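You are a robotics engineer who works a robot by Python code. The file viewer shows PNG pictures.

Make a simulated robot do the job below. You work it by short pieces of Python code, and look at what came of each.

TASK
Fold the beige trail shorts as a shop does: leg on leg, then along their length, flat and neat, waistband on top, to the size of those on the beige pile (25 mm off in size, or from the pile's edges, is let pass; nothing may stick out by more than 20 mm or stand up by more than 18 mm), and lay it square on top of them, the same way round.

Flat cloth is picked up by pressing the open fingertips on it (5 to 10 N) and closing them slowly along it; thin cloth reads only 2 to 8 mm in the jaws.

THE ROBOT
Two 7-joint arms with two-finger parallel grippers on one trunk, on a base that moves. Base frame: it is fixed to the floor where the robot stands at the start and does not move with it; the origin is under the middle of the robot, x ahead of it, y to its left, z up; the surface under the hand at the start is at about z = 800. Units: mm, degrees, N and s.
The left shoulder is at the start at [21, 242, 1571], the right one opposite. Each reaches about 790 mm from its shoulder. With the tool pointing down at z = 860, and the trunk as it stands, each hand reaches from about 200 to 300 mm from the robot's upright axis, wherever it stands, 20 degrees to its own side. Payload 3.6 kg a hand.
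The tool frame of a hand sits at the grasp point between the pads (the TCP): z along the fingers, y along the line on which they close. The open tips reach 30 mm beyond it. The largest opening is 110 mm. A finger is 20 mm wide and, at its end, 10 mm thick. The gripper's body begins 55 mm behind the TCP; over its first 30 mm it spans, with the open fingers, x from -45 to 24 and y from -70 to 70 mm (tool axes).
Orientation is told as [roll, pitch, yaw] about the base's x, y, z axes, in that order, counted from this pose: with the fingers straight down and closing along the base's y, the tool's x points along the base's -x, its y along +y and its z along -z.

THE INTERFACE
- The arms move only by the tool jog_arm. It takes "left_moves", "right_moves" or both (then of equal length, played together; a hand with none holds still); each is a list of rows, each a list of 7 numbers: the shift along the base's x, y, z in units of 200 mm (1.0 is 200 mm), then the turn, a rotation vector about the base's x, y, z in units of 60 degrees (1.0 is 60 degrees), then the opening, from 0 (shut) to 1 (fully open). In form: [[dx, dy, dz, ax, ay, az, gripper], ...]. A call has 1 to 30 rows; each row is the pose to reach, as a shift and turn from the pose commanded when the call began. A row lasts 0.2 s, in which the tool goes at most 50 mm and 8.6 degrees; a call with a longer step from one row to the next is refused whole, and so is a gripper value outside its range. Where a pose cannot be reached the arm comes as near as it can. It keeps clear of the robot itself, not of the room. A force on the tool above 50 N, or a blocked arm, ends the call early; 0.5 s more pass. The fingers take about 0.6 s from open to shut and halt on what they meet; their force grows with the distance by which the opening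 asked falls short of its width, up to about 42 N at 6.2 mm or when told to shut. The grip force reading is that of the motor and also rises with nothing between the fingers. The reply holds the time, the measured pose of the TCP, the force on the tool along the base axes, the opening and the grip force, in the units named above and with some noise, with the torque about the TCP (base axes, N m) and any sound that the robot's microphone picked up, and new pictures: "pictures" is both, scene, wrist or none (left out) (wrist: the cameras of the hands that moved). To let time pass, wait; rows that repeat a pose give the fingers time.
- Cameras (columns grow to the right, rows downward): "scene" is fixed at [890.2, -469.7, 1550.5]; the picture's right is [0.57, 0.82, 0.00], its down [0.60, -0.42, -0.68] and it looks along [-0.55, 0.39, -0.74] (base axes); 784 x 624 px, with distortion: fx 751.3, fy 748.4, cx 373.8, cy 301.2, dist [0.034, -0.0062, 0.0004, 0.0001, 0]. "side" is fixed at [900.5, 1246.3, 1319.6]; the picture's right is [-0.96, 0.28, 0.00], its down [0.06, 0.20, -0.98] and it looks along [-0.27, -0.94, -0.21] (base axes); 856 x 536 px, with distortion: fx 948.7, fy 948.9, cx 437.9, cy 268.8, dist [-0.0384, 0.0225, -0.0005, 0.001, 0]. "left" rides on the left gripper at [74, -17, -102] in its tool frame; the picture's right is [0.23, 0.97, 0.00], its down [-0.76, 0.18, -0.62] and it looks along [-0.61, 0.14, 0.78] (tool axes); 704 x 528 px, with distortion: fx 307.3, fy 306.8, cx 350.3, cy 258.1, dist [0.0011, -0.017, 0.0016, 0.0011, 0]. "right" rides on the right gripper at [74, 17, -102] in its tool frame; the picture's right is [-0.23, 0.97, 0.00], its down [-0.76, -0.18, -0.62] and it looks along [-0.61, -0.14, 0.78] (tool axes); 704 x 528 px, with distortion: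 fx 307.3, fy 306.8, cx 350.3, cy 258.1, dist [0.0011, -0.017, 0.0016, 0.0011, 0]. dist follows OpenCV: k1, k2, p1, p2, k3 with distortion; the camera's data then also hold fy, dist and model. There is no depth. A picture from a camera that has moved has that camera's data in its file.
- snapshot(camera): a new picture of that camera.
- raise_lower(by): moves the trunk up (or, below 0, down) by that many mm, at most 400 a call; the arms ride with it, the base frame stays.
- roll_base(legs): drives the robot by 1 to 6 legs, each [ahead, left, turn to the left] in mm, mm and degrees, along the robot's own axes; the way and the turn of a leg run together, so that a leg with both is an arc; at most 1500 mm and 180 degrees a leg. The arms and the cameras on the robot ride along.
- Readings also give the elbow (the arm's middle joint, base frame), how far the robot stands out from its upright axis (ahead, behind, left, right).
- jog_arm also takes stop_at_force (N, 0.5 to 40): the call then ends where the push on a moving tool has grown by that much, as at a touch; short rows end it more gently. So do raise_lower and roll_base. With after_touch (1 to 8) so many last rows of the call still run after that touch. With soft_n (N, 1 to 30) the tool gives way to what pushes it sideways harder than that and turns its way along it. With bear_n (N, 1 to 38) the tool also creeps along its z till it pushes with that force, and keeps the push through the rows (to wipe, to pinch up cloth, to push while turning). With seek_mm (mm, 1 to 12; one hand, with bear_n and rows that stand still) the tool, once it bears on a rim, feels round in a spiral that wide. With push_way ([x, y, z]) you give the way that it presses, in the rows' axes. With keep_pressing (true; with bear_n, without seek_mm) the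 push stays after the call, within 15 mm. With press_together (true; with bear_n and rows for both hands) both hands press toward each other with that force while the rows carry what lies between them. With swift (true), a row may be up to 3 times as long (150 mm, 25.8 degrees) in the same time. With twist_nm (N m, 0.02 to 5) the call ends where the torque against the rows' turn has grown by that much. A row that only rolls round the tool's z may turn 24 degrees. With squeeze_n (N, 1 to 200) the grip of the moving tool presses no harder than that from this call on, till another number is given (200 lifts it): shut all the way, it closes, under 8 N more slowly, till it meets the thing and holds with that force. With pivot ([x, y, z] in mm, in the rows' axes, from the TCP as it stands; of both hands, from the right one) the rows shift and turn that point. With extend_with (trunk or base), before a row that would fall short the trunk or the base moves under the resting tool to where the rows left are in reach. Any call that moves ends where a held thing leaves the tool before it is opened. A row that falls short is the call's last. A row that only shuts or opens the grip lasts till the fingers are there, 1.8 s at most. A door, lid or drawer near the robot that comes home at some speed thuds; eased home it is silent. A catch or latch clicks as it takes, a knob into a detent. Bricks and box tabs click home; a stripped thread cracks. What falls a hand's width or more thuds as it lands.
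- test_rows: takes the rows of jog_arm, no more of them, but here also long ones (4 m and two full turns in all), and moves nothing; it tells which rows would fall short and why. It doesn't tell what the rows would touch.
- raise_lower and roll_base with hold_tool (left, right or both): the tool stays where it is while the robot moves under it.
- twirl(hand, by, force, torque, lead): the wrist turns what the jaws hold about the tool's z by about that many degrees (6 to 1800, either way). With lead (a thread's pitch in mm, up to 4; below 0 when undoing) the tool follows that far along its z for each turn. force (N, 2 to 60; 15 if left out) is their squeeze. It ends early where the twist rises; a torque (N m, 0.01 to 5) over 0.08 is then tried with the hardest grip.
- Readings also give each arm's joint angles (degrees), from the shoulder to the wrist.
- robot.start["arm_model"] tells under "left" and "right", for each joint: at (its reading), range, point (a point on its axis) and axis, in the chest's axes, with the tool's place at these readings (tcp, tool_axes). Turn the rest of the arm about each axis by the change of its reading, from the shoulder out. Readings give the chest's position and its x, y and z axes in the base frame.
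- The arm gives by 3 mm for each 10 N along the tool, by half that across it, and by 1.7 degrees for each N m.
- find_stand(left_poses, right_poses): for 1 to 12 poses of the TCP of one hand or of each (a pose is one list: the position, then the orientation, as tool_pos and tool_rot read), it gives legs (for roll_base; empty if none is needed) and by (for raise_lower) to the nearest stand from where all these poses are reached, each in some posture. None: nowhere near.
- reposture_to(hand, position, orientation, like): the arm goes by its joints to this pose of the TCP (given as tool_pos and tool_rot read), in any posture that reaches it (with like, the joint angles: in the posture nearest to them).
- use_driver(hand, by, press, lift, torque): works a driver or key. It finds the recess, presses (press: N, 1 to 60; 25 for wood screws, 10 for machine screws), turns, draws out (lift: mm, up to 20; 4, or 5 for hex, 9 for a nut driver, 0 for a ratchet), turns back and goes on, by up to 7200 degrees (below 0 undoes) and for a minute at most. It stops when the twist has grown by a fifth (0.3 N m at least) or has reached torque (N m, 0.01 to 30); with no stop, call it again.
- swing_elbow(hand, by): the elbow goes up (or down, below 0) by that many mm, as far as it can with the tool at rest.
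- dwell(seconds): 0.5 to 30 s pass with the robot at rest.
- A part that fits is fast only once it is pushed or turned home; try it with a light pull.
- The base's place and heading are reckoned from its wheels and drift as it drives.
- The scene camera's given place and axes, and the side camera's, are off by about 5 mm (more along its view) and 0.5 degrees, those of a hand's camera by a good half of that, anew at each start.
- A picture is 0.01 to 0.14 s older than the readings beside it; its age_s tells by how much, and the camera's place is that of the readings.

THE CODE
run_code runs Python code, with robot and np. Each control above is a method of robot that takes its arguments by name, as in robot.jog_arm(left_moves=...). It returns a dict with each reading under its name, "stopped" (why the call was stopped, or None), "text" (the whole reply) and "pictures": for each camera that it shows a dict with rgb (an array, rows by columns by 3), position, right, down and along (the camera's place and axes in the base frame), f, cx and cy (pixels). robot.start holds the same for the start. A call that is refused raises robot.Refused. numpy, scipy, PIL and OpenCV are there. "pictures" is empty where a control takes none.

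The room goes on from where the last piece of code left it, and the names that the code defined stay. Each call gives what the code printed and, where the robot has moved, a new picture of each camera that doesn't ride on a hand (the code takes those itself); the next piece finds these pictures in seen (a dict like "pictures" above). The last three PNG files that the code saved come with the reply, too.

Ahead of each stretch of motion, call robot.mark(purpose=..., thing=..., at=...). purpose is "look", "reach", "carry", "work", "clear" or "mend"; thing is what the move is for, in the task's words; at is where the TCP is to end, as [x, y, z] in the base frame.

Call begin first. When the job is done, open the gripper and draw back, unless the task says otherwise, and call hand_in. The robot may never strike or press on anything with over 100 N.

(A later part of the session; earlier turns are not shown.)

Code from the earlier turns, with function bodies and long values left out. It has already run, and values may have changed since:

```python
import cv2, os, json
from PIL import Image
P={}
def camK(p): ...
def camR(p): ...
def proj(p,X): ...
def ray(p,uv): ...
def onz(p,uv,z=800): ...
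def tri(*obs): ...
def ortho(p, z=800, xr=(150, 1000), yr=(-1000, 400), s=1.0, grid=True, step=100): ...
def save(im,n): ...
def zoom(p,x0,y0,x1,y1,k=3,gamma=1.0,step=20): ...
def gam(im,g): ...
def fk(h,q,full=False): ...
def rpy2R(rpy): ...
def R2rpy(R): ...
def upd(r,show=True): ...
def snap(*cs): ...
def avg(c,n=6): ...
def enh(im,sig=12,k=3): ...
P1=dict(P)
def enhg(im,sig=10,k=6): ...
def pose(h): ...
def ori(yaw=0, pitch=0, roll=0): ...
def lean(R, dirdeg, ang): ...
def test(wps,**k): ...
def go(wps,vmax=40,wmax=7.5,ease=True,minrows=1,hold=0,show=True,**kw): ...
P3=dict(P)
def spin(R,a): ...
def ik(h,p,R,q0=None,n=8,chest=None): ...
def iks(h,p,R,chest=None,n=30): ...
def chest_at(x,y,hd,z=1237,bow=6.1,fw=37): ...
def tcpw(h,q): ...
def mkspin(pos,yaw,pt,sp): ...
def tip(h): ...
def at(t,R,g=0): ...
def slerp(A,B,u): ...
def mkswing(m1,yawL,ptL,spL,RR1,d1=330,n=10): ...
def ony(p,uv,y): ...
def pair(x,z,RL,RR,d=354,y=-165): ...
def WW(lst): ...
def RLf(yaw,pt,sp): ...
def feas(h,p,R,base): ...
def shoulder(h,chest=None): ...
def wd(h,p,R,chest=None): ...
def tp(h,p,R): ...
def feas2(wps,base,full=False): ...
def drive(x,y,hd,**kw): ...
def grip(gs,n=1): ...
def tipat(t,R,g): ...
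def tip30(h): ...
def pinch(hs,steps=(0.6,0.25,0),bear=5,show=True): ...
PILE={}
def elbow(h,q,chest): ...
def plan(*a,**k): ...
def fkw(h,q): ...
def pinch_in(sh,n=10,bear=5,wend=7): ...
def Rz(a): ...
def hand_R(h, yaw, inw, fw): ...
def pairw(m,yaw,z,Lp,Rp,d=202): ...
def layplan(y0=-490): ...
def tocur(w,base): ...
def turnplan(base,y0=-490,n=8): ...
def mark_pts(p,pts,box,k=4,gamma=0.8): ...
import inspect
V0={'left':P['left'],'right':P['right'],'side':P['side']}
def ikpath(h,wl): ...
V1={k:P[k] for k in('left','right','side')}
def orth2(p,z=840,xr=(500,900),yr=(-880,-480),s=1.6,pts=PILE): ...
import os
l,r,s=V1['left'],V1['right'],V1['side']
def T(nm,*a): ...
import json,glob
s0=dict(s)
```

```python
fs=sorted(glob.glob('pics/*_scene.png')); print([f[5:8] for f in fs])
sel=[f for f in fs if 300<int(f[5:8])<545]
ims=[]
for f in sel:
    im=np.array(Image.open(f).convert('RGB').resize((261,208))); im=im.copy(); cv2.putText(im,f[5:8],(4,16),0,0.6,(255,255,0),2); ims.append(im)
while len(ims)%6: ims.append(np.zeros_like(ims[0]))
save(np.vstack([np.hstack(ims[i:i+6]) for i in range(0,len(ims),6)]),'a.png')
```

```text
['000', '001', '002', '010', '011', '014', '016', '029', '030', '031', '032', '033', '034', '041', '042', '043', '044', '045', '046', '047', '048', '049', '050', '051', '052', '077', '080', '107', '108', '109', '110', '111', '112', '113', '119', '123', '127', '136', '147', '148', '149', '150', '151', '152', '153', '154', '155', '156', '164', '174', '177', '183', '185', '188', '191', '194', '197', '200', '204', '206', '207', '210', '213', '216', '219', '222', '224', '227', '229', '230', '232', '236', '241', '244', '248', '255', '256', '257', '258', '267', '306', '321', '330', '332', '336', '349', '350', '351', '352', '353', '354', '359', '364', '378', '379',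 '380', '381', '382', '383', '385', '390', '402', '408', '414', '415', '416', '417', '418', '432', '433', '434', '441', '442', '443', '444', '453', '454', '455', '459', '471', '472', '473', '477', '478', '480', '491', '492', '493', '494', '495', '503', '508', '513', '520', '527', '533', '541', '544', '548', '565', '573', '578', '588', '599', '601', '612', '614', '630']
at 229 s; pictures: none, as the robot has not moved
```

View /workdir/runs/start0/a.png

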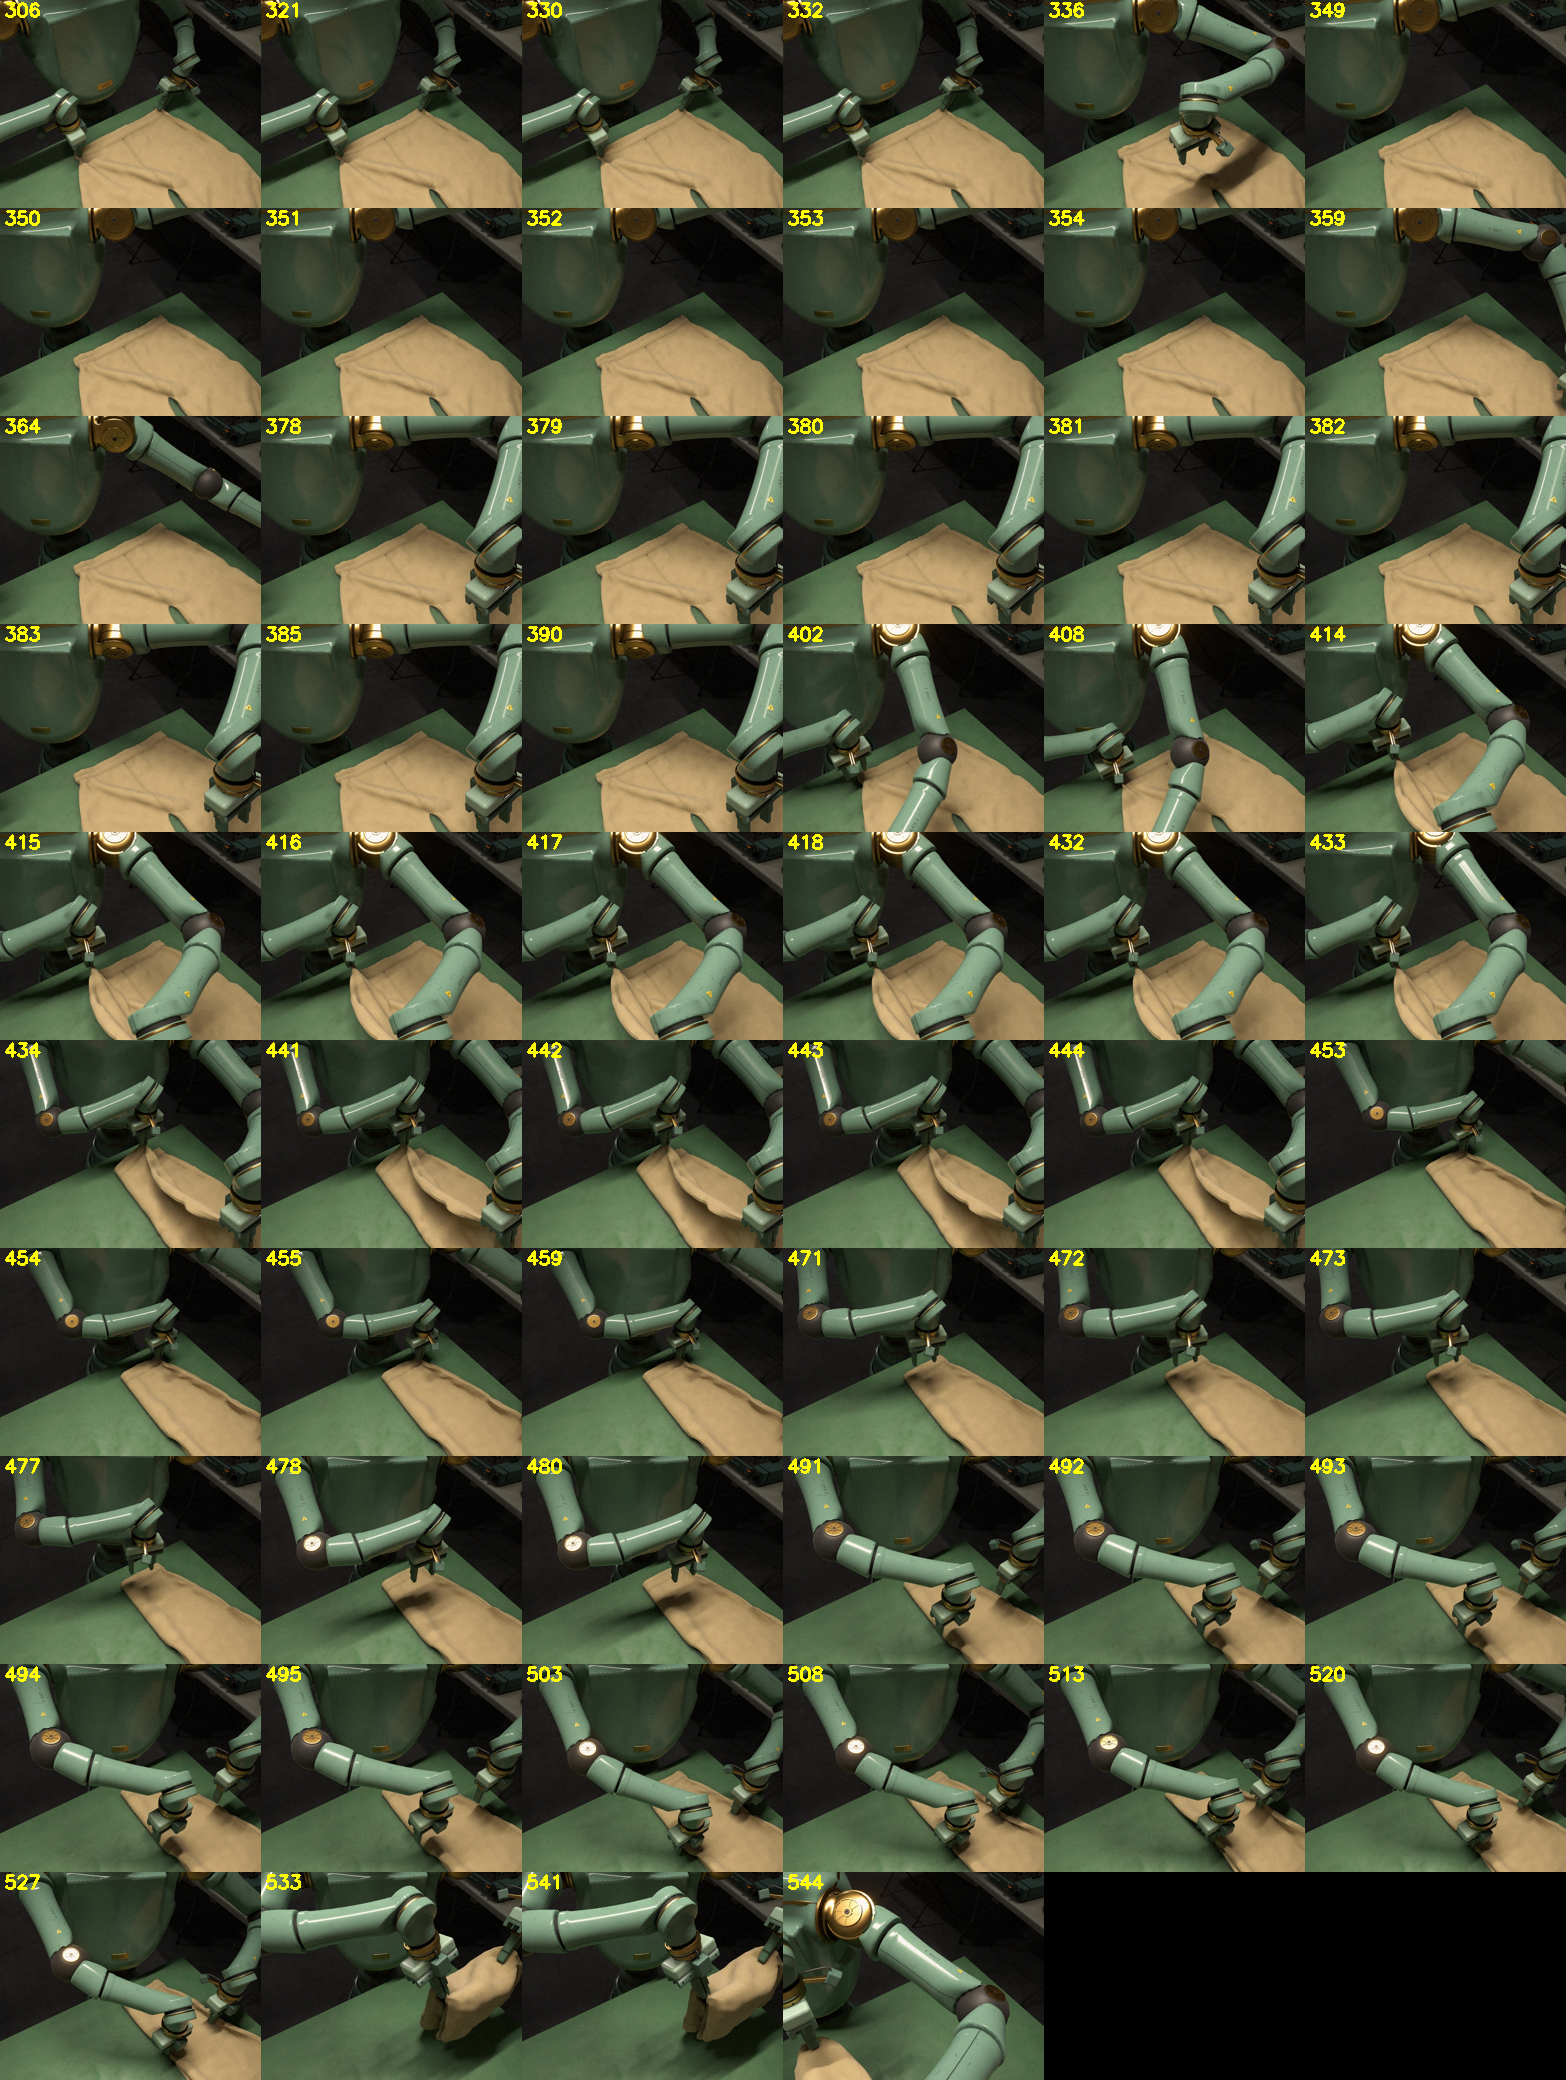

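```python
def ld(n,c):
    j=json.load(open(f'pics/{n}_{c}.json')); p=dict(P[c]); 
    for k in('position','right','down','along'): p[k]=np.array(j[k])
    p['rgb']=np.array(Image.open(f'pics/{n}_{c}.png').convert('RGB')); return p
save(zoom(ld('354','scene'),200,280,784,624,2,0.8,40),'a.png')
save(zoom(ld('473','scene'),330,280,784,624,3,0.8,40),'b.png')
fs=sorted(glob.glob('pics/*_side.png')); print([f[5:8] for f in fs if 335<int(f[5:8])<500])
n1=[f[5:8] for f in fs if 345<int(f[5:8])<358][-1]; n2=[f[5:8] for f in fs if 465<int(f[5:8])<475][-1]
save(np.vstack([zoom(ld(n1,'side'),120,340,560,500,3,0.7,20),zoom(ld(n2,'side'),120,340,560,500,3,0.7,20)]),'c.png')
```

```text
['344', '345', '346', '347', '348', '354', '359', '364', '373', '374', '375', '376', '377', '383', '385', '390', '402', '408', '414', '432', '444', '456', '457', '458', '459', '474', '475', '476', '477', '480', '495']
at 229 s; pictures: a.png, b.png, c.png
```

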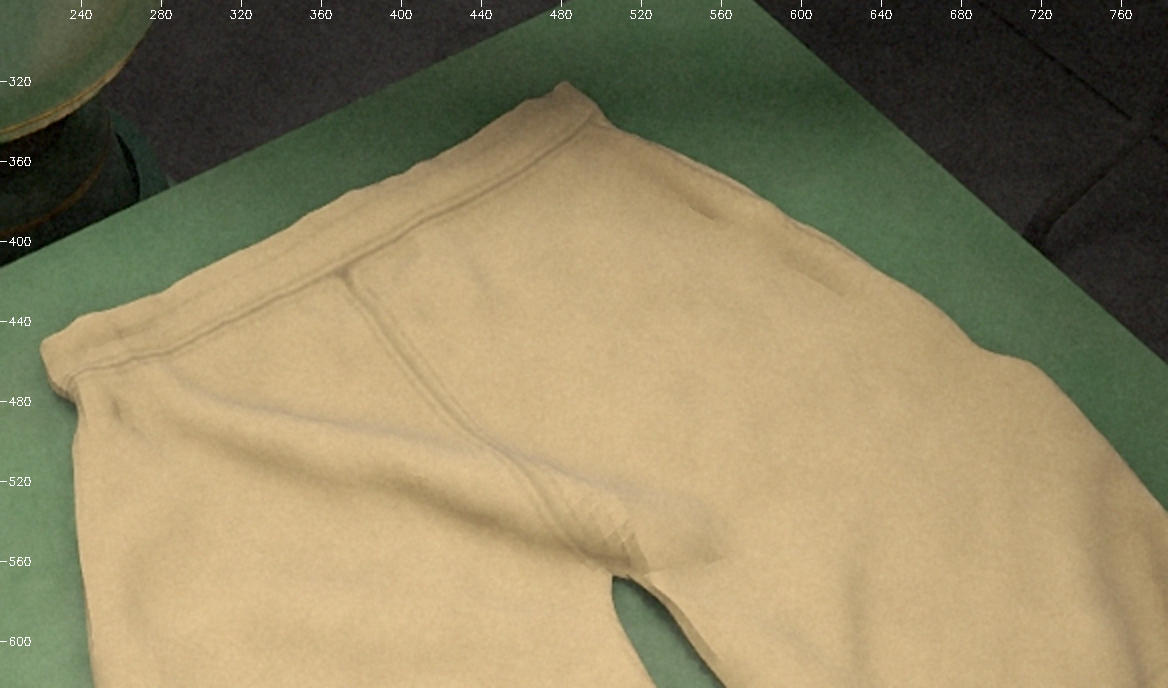

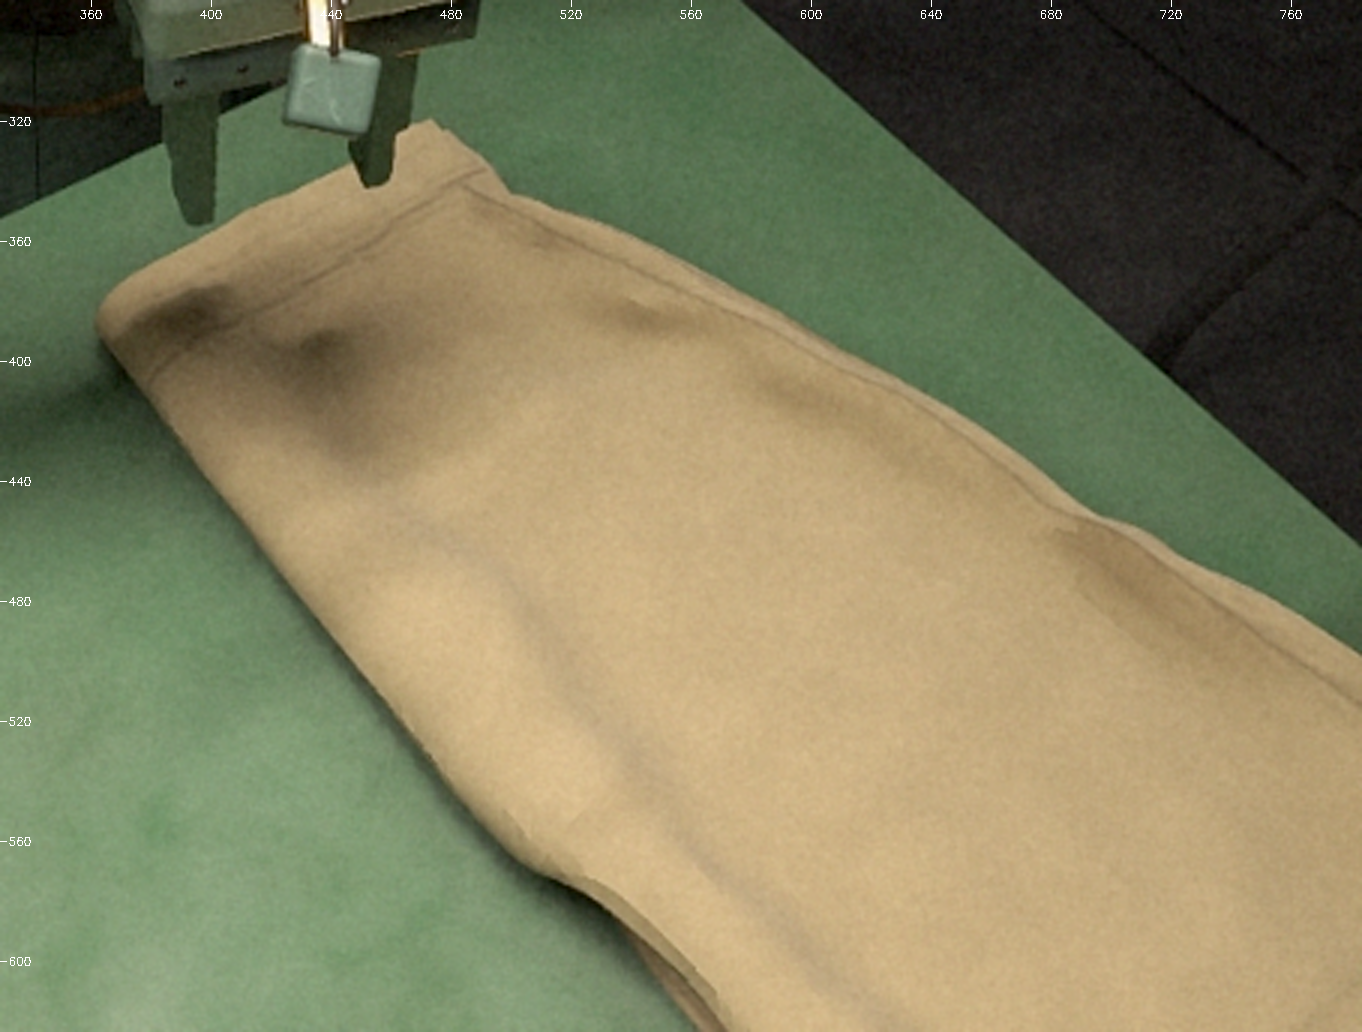

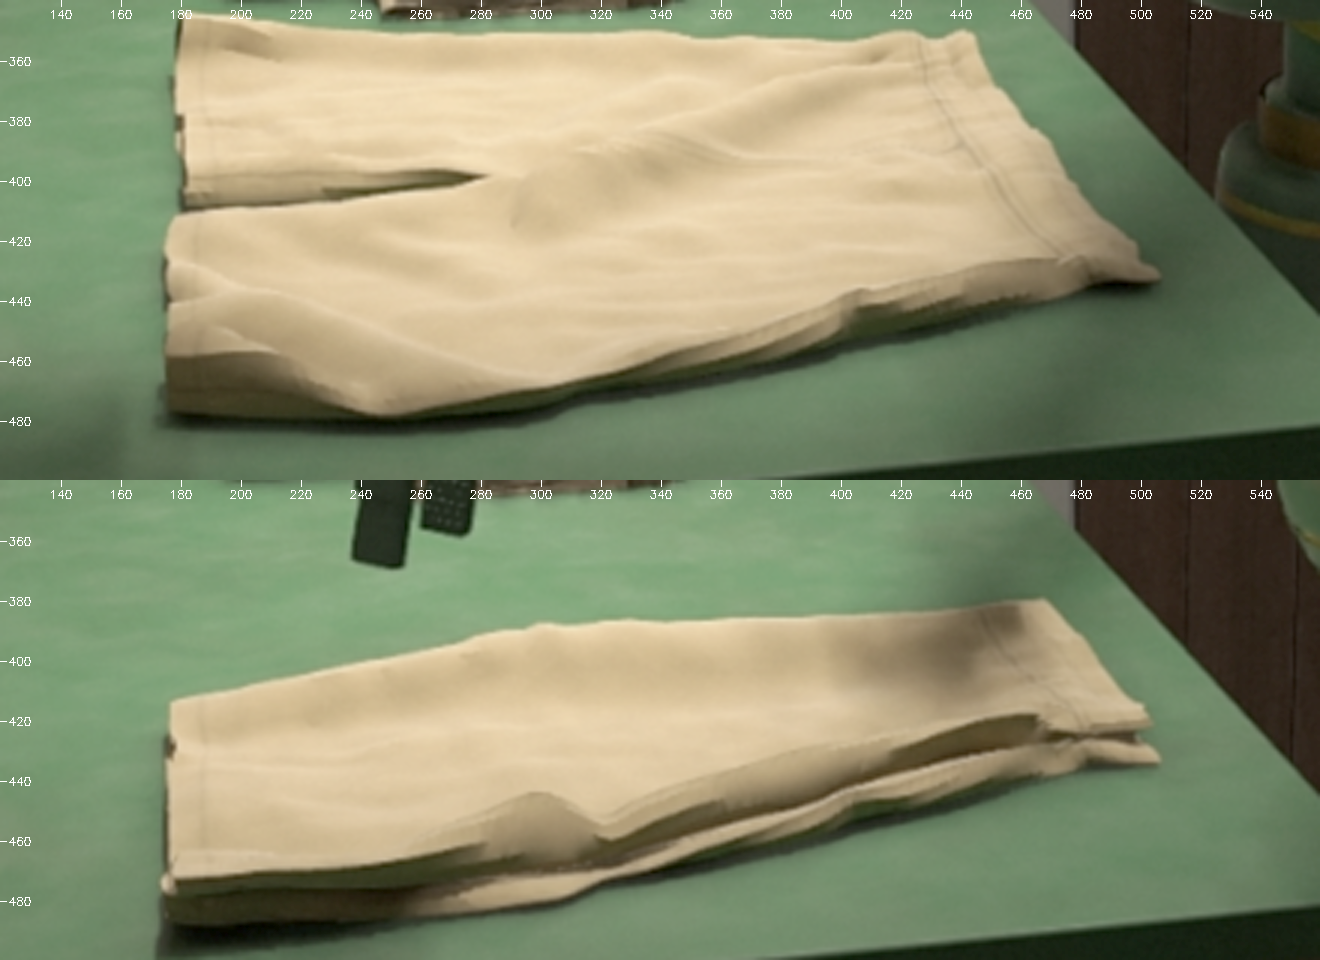

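```python
save(zoom(V0['left'],230,0,510,210,4,1.4,20),'a.png')
save(zoom(V0['right'],300,0,704,220,3,1.0,20),'b.png')
save(np.hstack([orth2(V0['left'],850),orth2(V0['right'],850)]),'c.png')
```

```text
at 229 s; pictures: a.png, b.png, c.png
```

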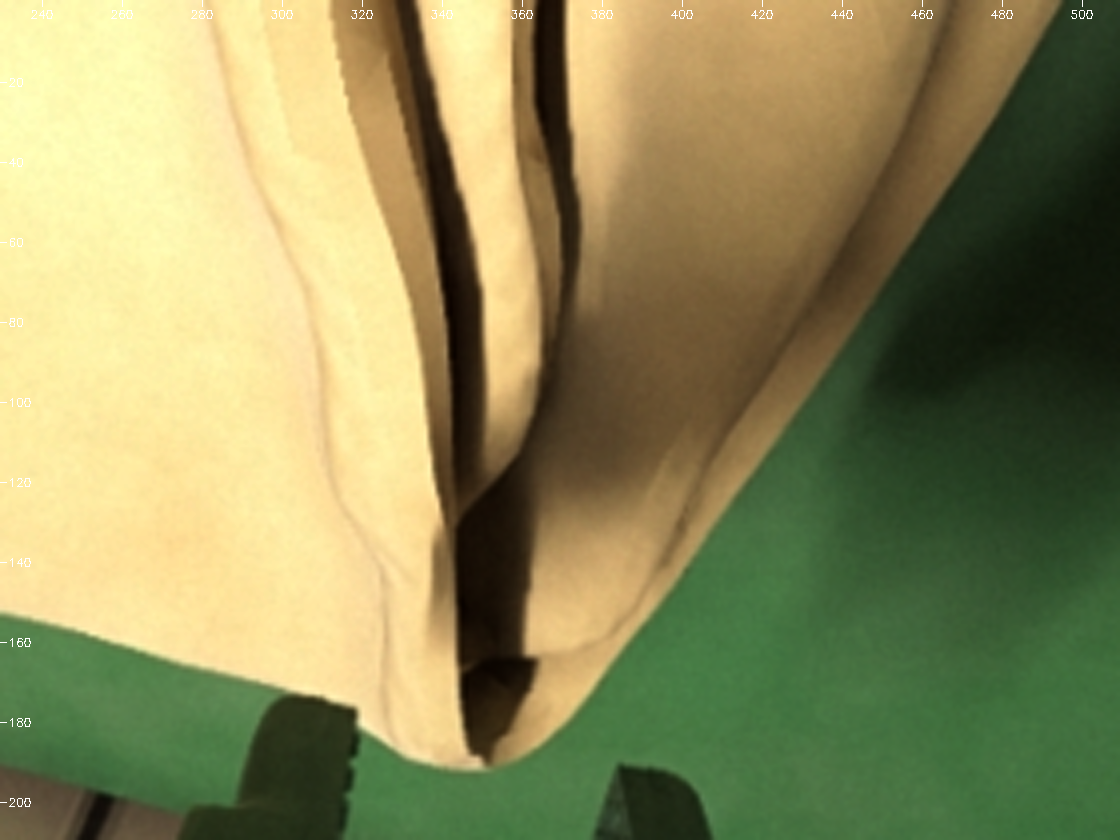

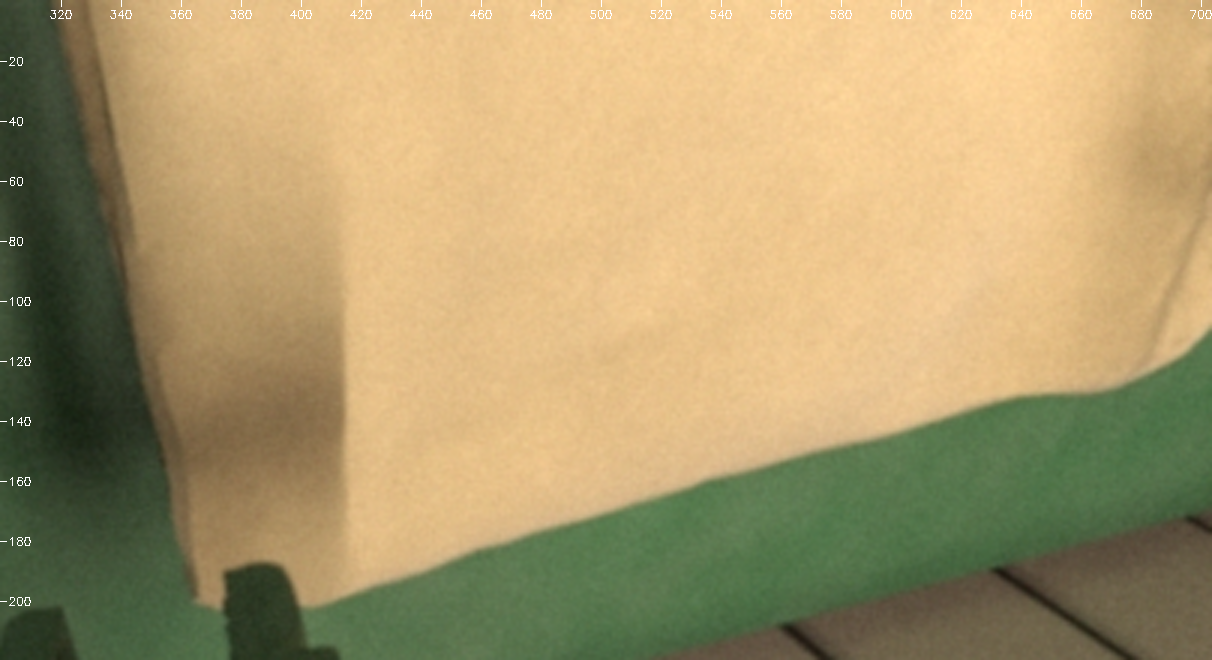

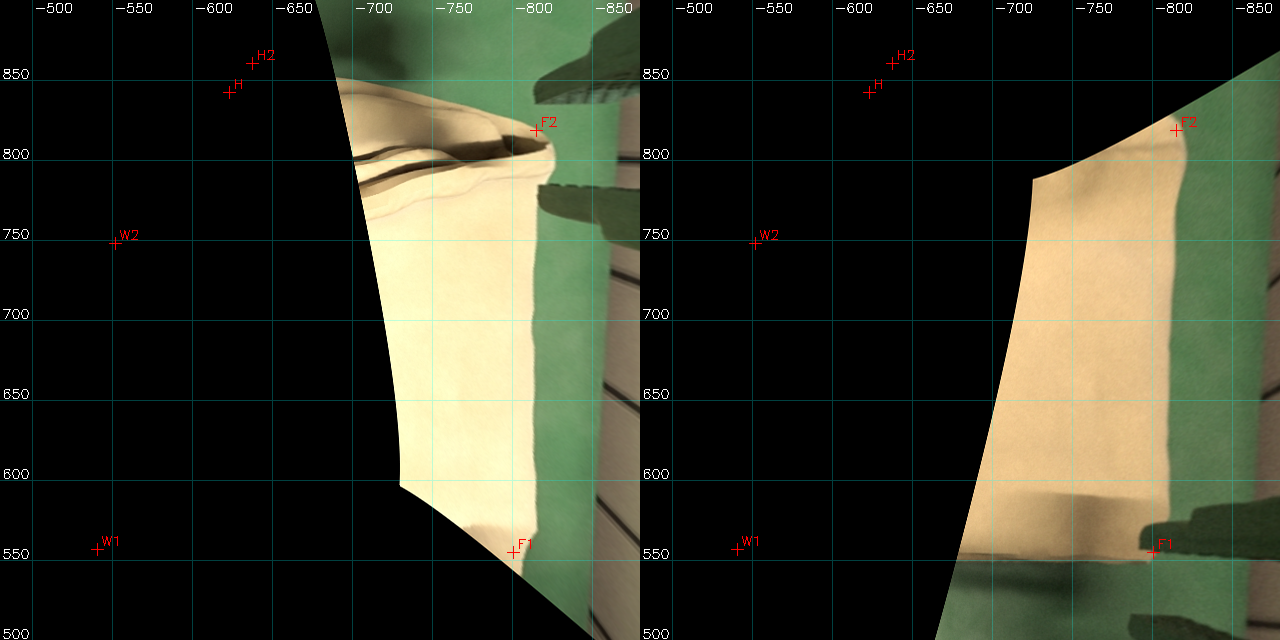

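```python
ims=[mark_pts(V0['right'],{'F1':PILE['F1'],'F1b':PILE['F1']-[0,0,10],'m':(PILE['F1']*3+PILE['W1'])/4},(320,110,420,220),6,0.6)]
save(ims[0],'a.png')
def around(p,X,m=25,k=4,g=0.7):
    uv=proj(p,np.array(list(X.values()))); H,Wd=p['rgb'].shape[:2]
    x0,y0=np.maximum(uv.min(0)-m,0).astype(int); x1,y1=np.minimum(uv.max(0)+m,[Wd,H]).astype(int)
    return mark_pts(p,X,(x0,y0,x1,y1),k,g)
for nm in ('P1','P3'):
    p=globals()[nm]['right']; print(nm,{k:proj(p,v).round() for k,v in PILE.items()})
save(around(P1['right'],PILE,k=4),'b.png'); save(around(P3['right'],PILE,k=3),'c.png')
```

```text
P1 {'W1': array([297., 134.]), 'W2': array([331., 256.]), 'F1': array([109., 180.]), 'F2': array([203., 312.]), 'H': array([307., 302.]), 'H2': array([302., 309.])}
P3 {'W1': array([296.,  91.]), 'W2': array([335., 191.]), 'F1': array([ 54., 160.]), 'F2': array([204., 242.]), 'H': array([309., 223.]), 'H2': array([304., 226.])}
at 229 s; pictures: a.png, b.png, c.png
```

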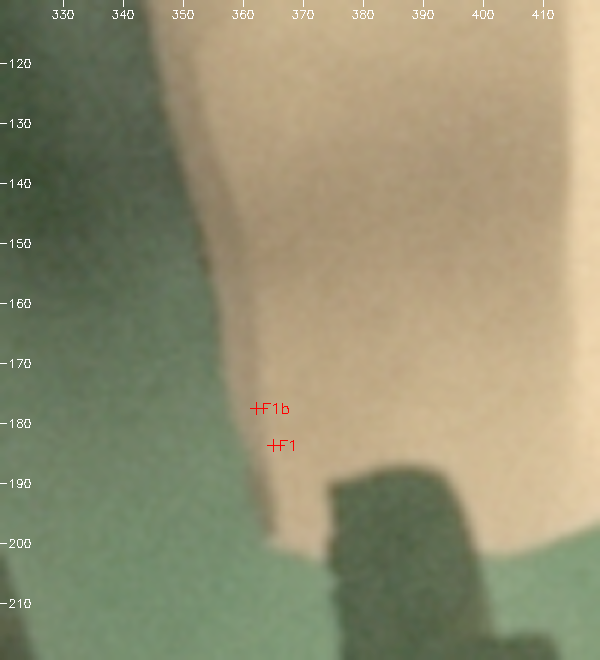

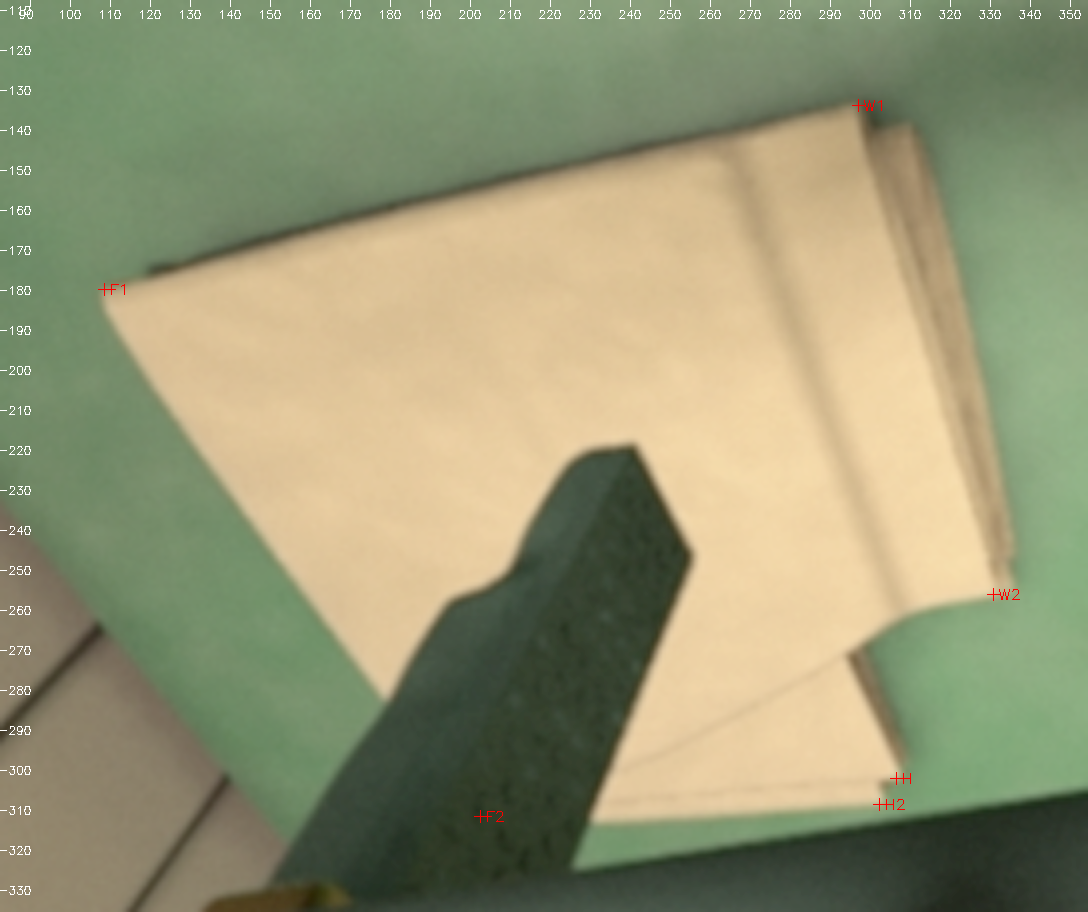

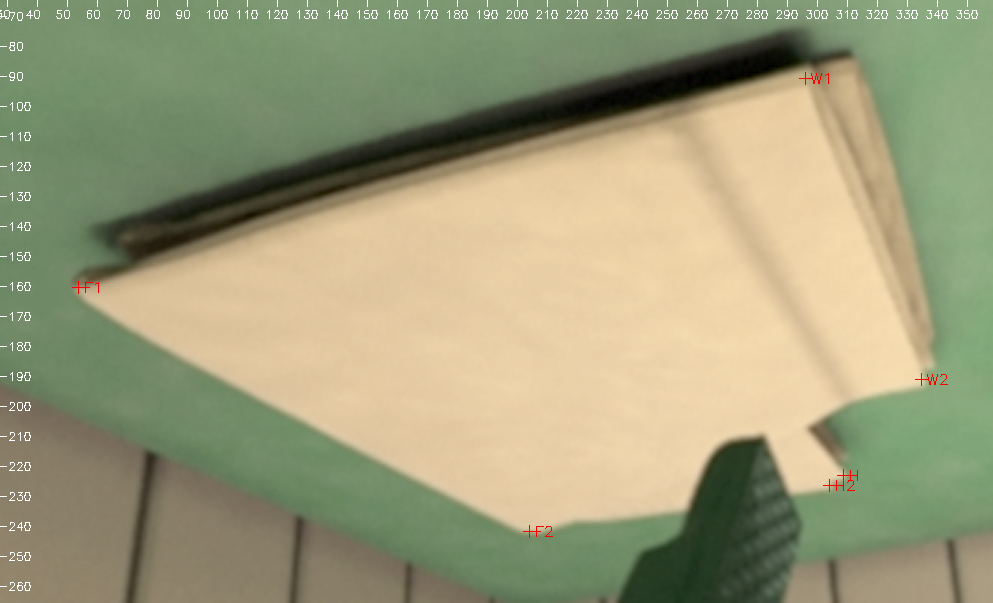

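```python
def RR(h,yaw,inw,fw):  # lean in the pile's axes whatever the yaw: inw toward the other hand, fw toward -y
    return lean(lean(ori(yaw),(-182 if h=='left' else -2),inw),-92,fw)
Rl=RR('left',-92,12,2); Rr=RR('right',-78,11,2)
W={'left':[tipat((745,-510,890),Rl,0.1),tipat((729,-498,850),Rl,0.07),tipat((728,-500,820),Rl,0.07),tipat((727,-540,821),Rl,0.07)],
   'right':[tipat((585,-510,890),Rr,0.1),tipat((599,-495,850),Rr,0.07),tipat((600,-497,820),Rr,0.07),tipat((599,-533,821),Rr,0.07)]}
test(W,vmax=25)
ikpath('left',W['left']);ikpath('right',W['right'])
```

```text
10 rows: every row is in reach
left [ 751. -509.  919.] 0.0 [  31.   55.  -28.  107.  115. -123.   34.] [ 724. -225. 1073.] 405
left [ 735. -497.  879.] 0.0 [  23.   53.  -26.  108.  107. -118.   30.] [ 706. -213. 1053.] 402
left [ 734. -499.  849.] 0.0 [  20.   50.  -26.  104.  101. -115.   25.] [ 694. -214. 1036.] 415
left [ 733. -539.  850.] 0.0 [  28.   44.  -30.   99.  101. -119.   28.] [ 697. -257. 1026.] 434
right [ 579. -509.  919.] 0.0 [  87.  -23. -108.   85.   97.  -85.  164.] [ 375. -722. 1182.] 483
right [ 593. -494.  879.] 0.0 [  57.  -23.  -91.   75.   76. -107.  158.] [ 339. -676. 1060.] 511
right [ 594. -496.  849.] 0.0 [  55.  -23.  -93.   71.   72. -101.  153.] [ 335. -671. 1052.] 522
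right [ 593. -532.  850.] 0.0 [  57.  -18.  -91.   74.   73. -101.  151.] [ 326. -699. 1053.] 514
at 229 s; pictures: scene, side
```

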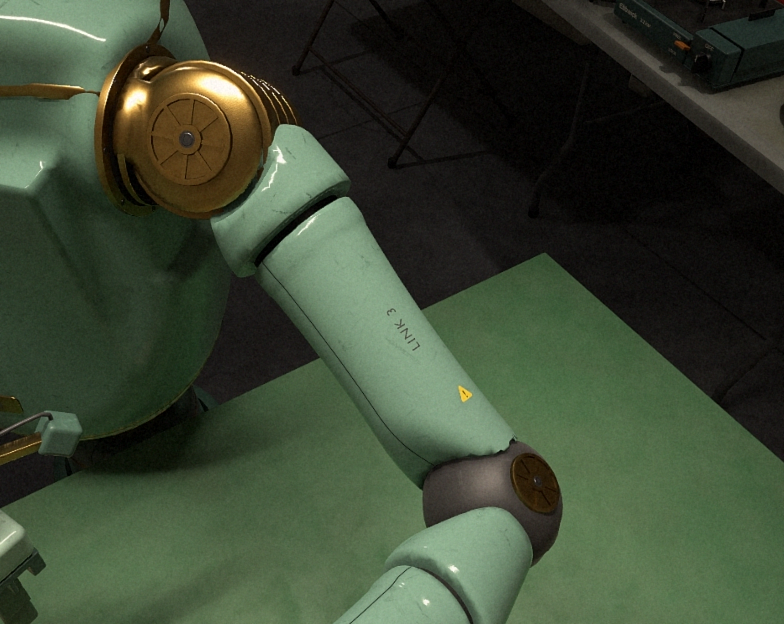

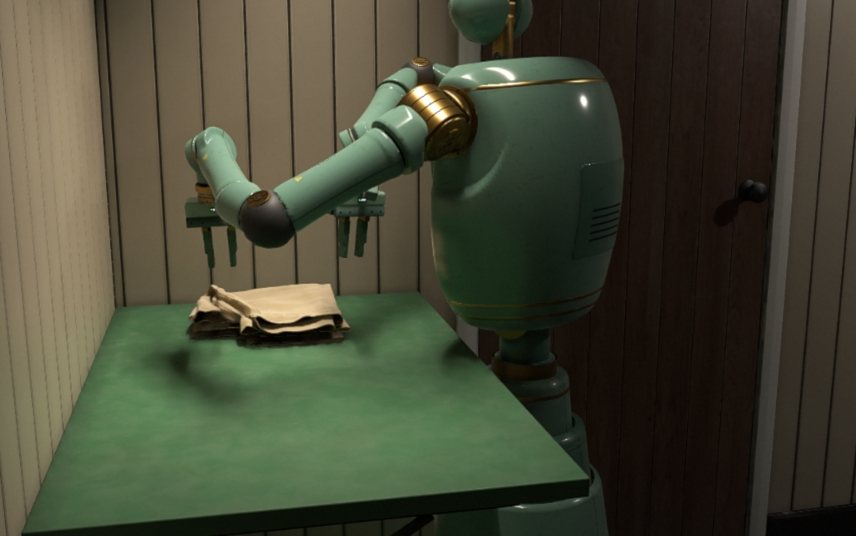

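```python
W={'left':[tipat((755,-512,895),RR('left',-95,9,4),0.1),tipat((730,-498,850),Rl,0.07),tipat((728,-500,821),Rl,0.07)],
   'right':[tipat((580,-515,895),RR('right',-72,8,3),0.1),tipat((599,-496,850),Rr,0.07),tipat((601,-497,821),Rr,0.07)]}
assert 'every row' in test(W,vmax=25)['text']
robot.mark(purpose='reach',thing='beige trail shorts',at=W['left'][-1][0].tolist())
go(W,vmax=25)
avg('side');avg('left',3);avg('right',3)
V2={k:P[k] for k in('left','right','side')}
save(zoom(P['side'],180,250,380,360,5,0.6,10),'a.png');save(P['left']['rgb'],'b.png');save(P['right']['rgb'],'c.png')
```

```text
8 rows: every row is in reach
stopped None t 231.3
left [734.4, -498.9, 850.0] [-12.0, -2.1, -91.8] F [0.6, 0.4, 0.3] w 9.0 g 0.1 q [19.5, 49.2, -24.0, 104.7, 101.6, -116.9, 26.1]
right [595.6, -495.2, 850.2] [10.0, -4.6, -77.8] F [0.2, -0.5, 0.6] w 7.2 g 0.0 q [59.6, -23.6, -97.2, 71.0, 76.2, -98.0, 154.7]
base [239.0, -405.3, -51.3] chest [266.1, -436.4, 1236.0]
at 231 s; pictures: scene, side, a.png, b.png, c.png
```

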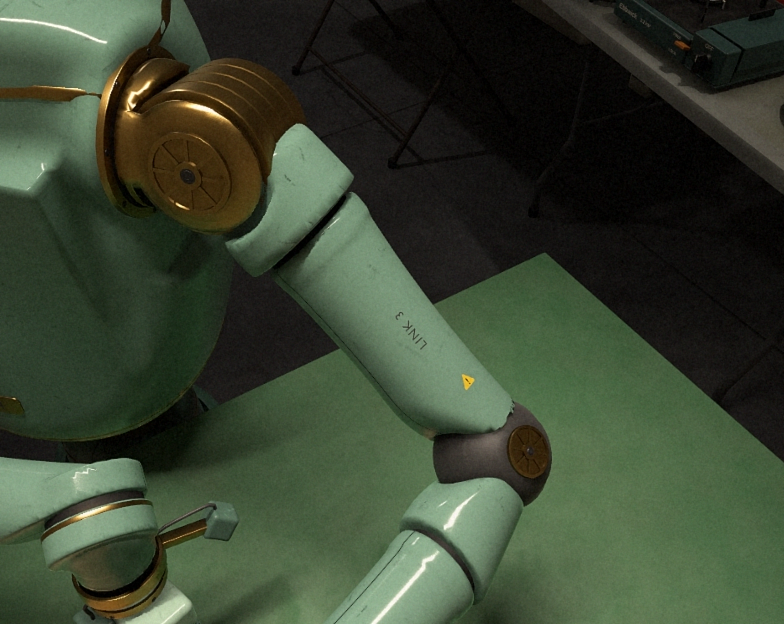

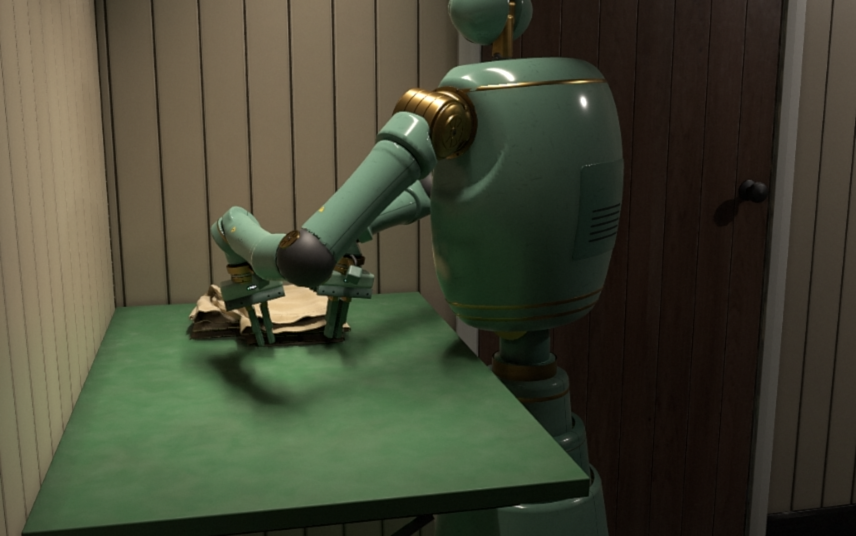

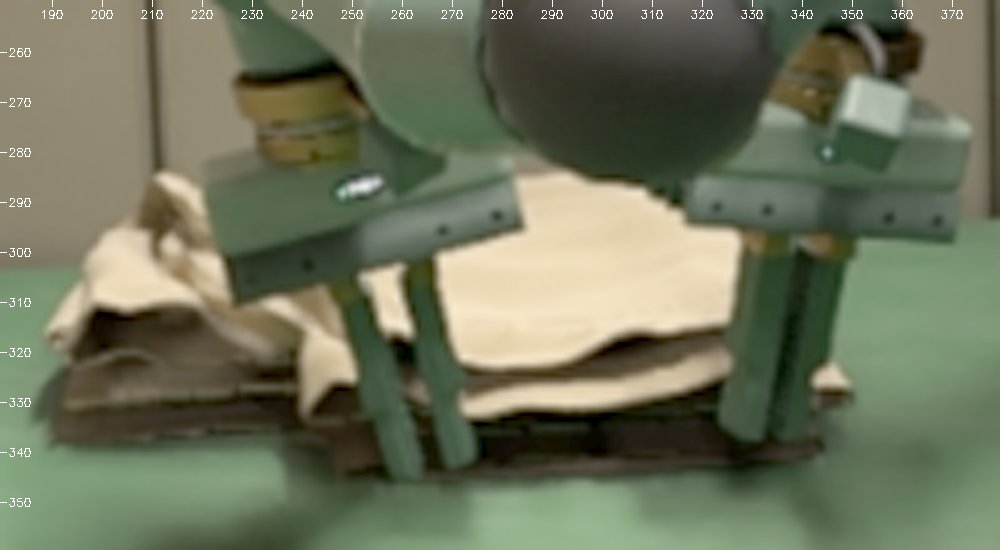

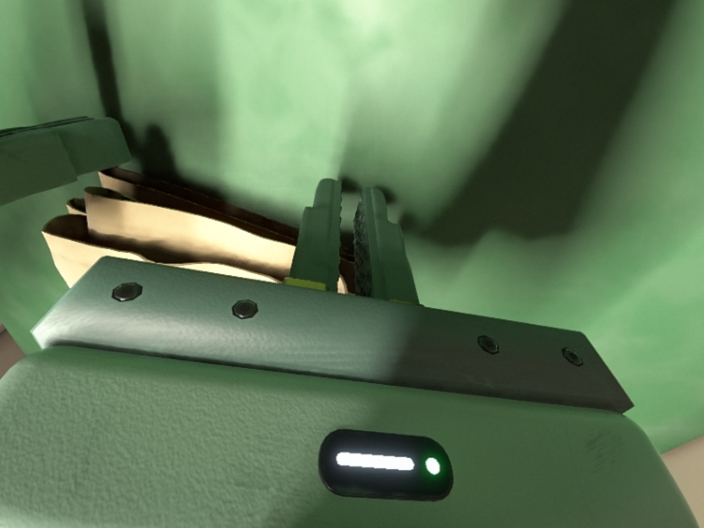

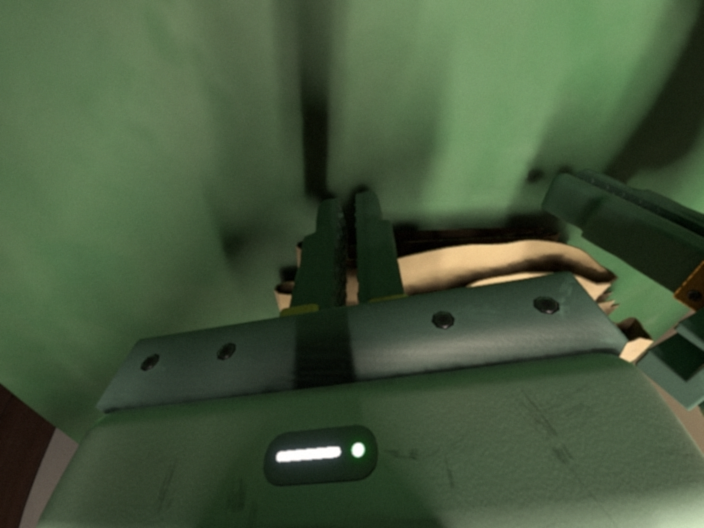

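```python
W={'left':[tipat((728,-515,823),Rl,0.07),tipat((728,-541,825),Rl,0.07)],
   'right':[tipat((600,-510,822),Rr,0.07),tipat((599,-532,823),Rr,0.07)]}
assert 'every row' in test(W,vmax=8)['text']
robot.mark(purpose='work',thing='beige trail shorts',at=W['left'][-1][0].tolist())
go(W,vmax=8,stop_at_force=4)
avg('side');avg('left',3);avg('right',3)
save(zoom(P['side'],180,250,380,360,5,0.6,10),'a.png');save(P['left']['rgb'],'b.png');save(P['right']['rgb'],'c.png')
```

```text
6 rows: every row is in reach
stopped None t 233.4
left [734.6, -540.3, 853.9] [-12.1, -2.0, -92.4] F [0.6, 0.9, 0.3] w 6.9 g 0.1 q [27.8, 44.0, -29.2, 99.4, 102.0, -120.4, 28.8]
right [593.3, -531.7, 852.6] [10.0, -4.6, -78.3] F [0.0, 0.2, 0.5] w 7.2 g 0.1 q [61.3, -18.5, -95.3, 74.5, 77.1, -98.0, 152.8]
base [239.0, -405.3, -51.3] chest [265.9, -436.5, 1236.0]
at 233 s; pictures: scene, side, a.png, b.png, c.png
```

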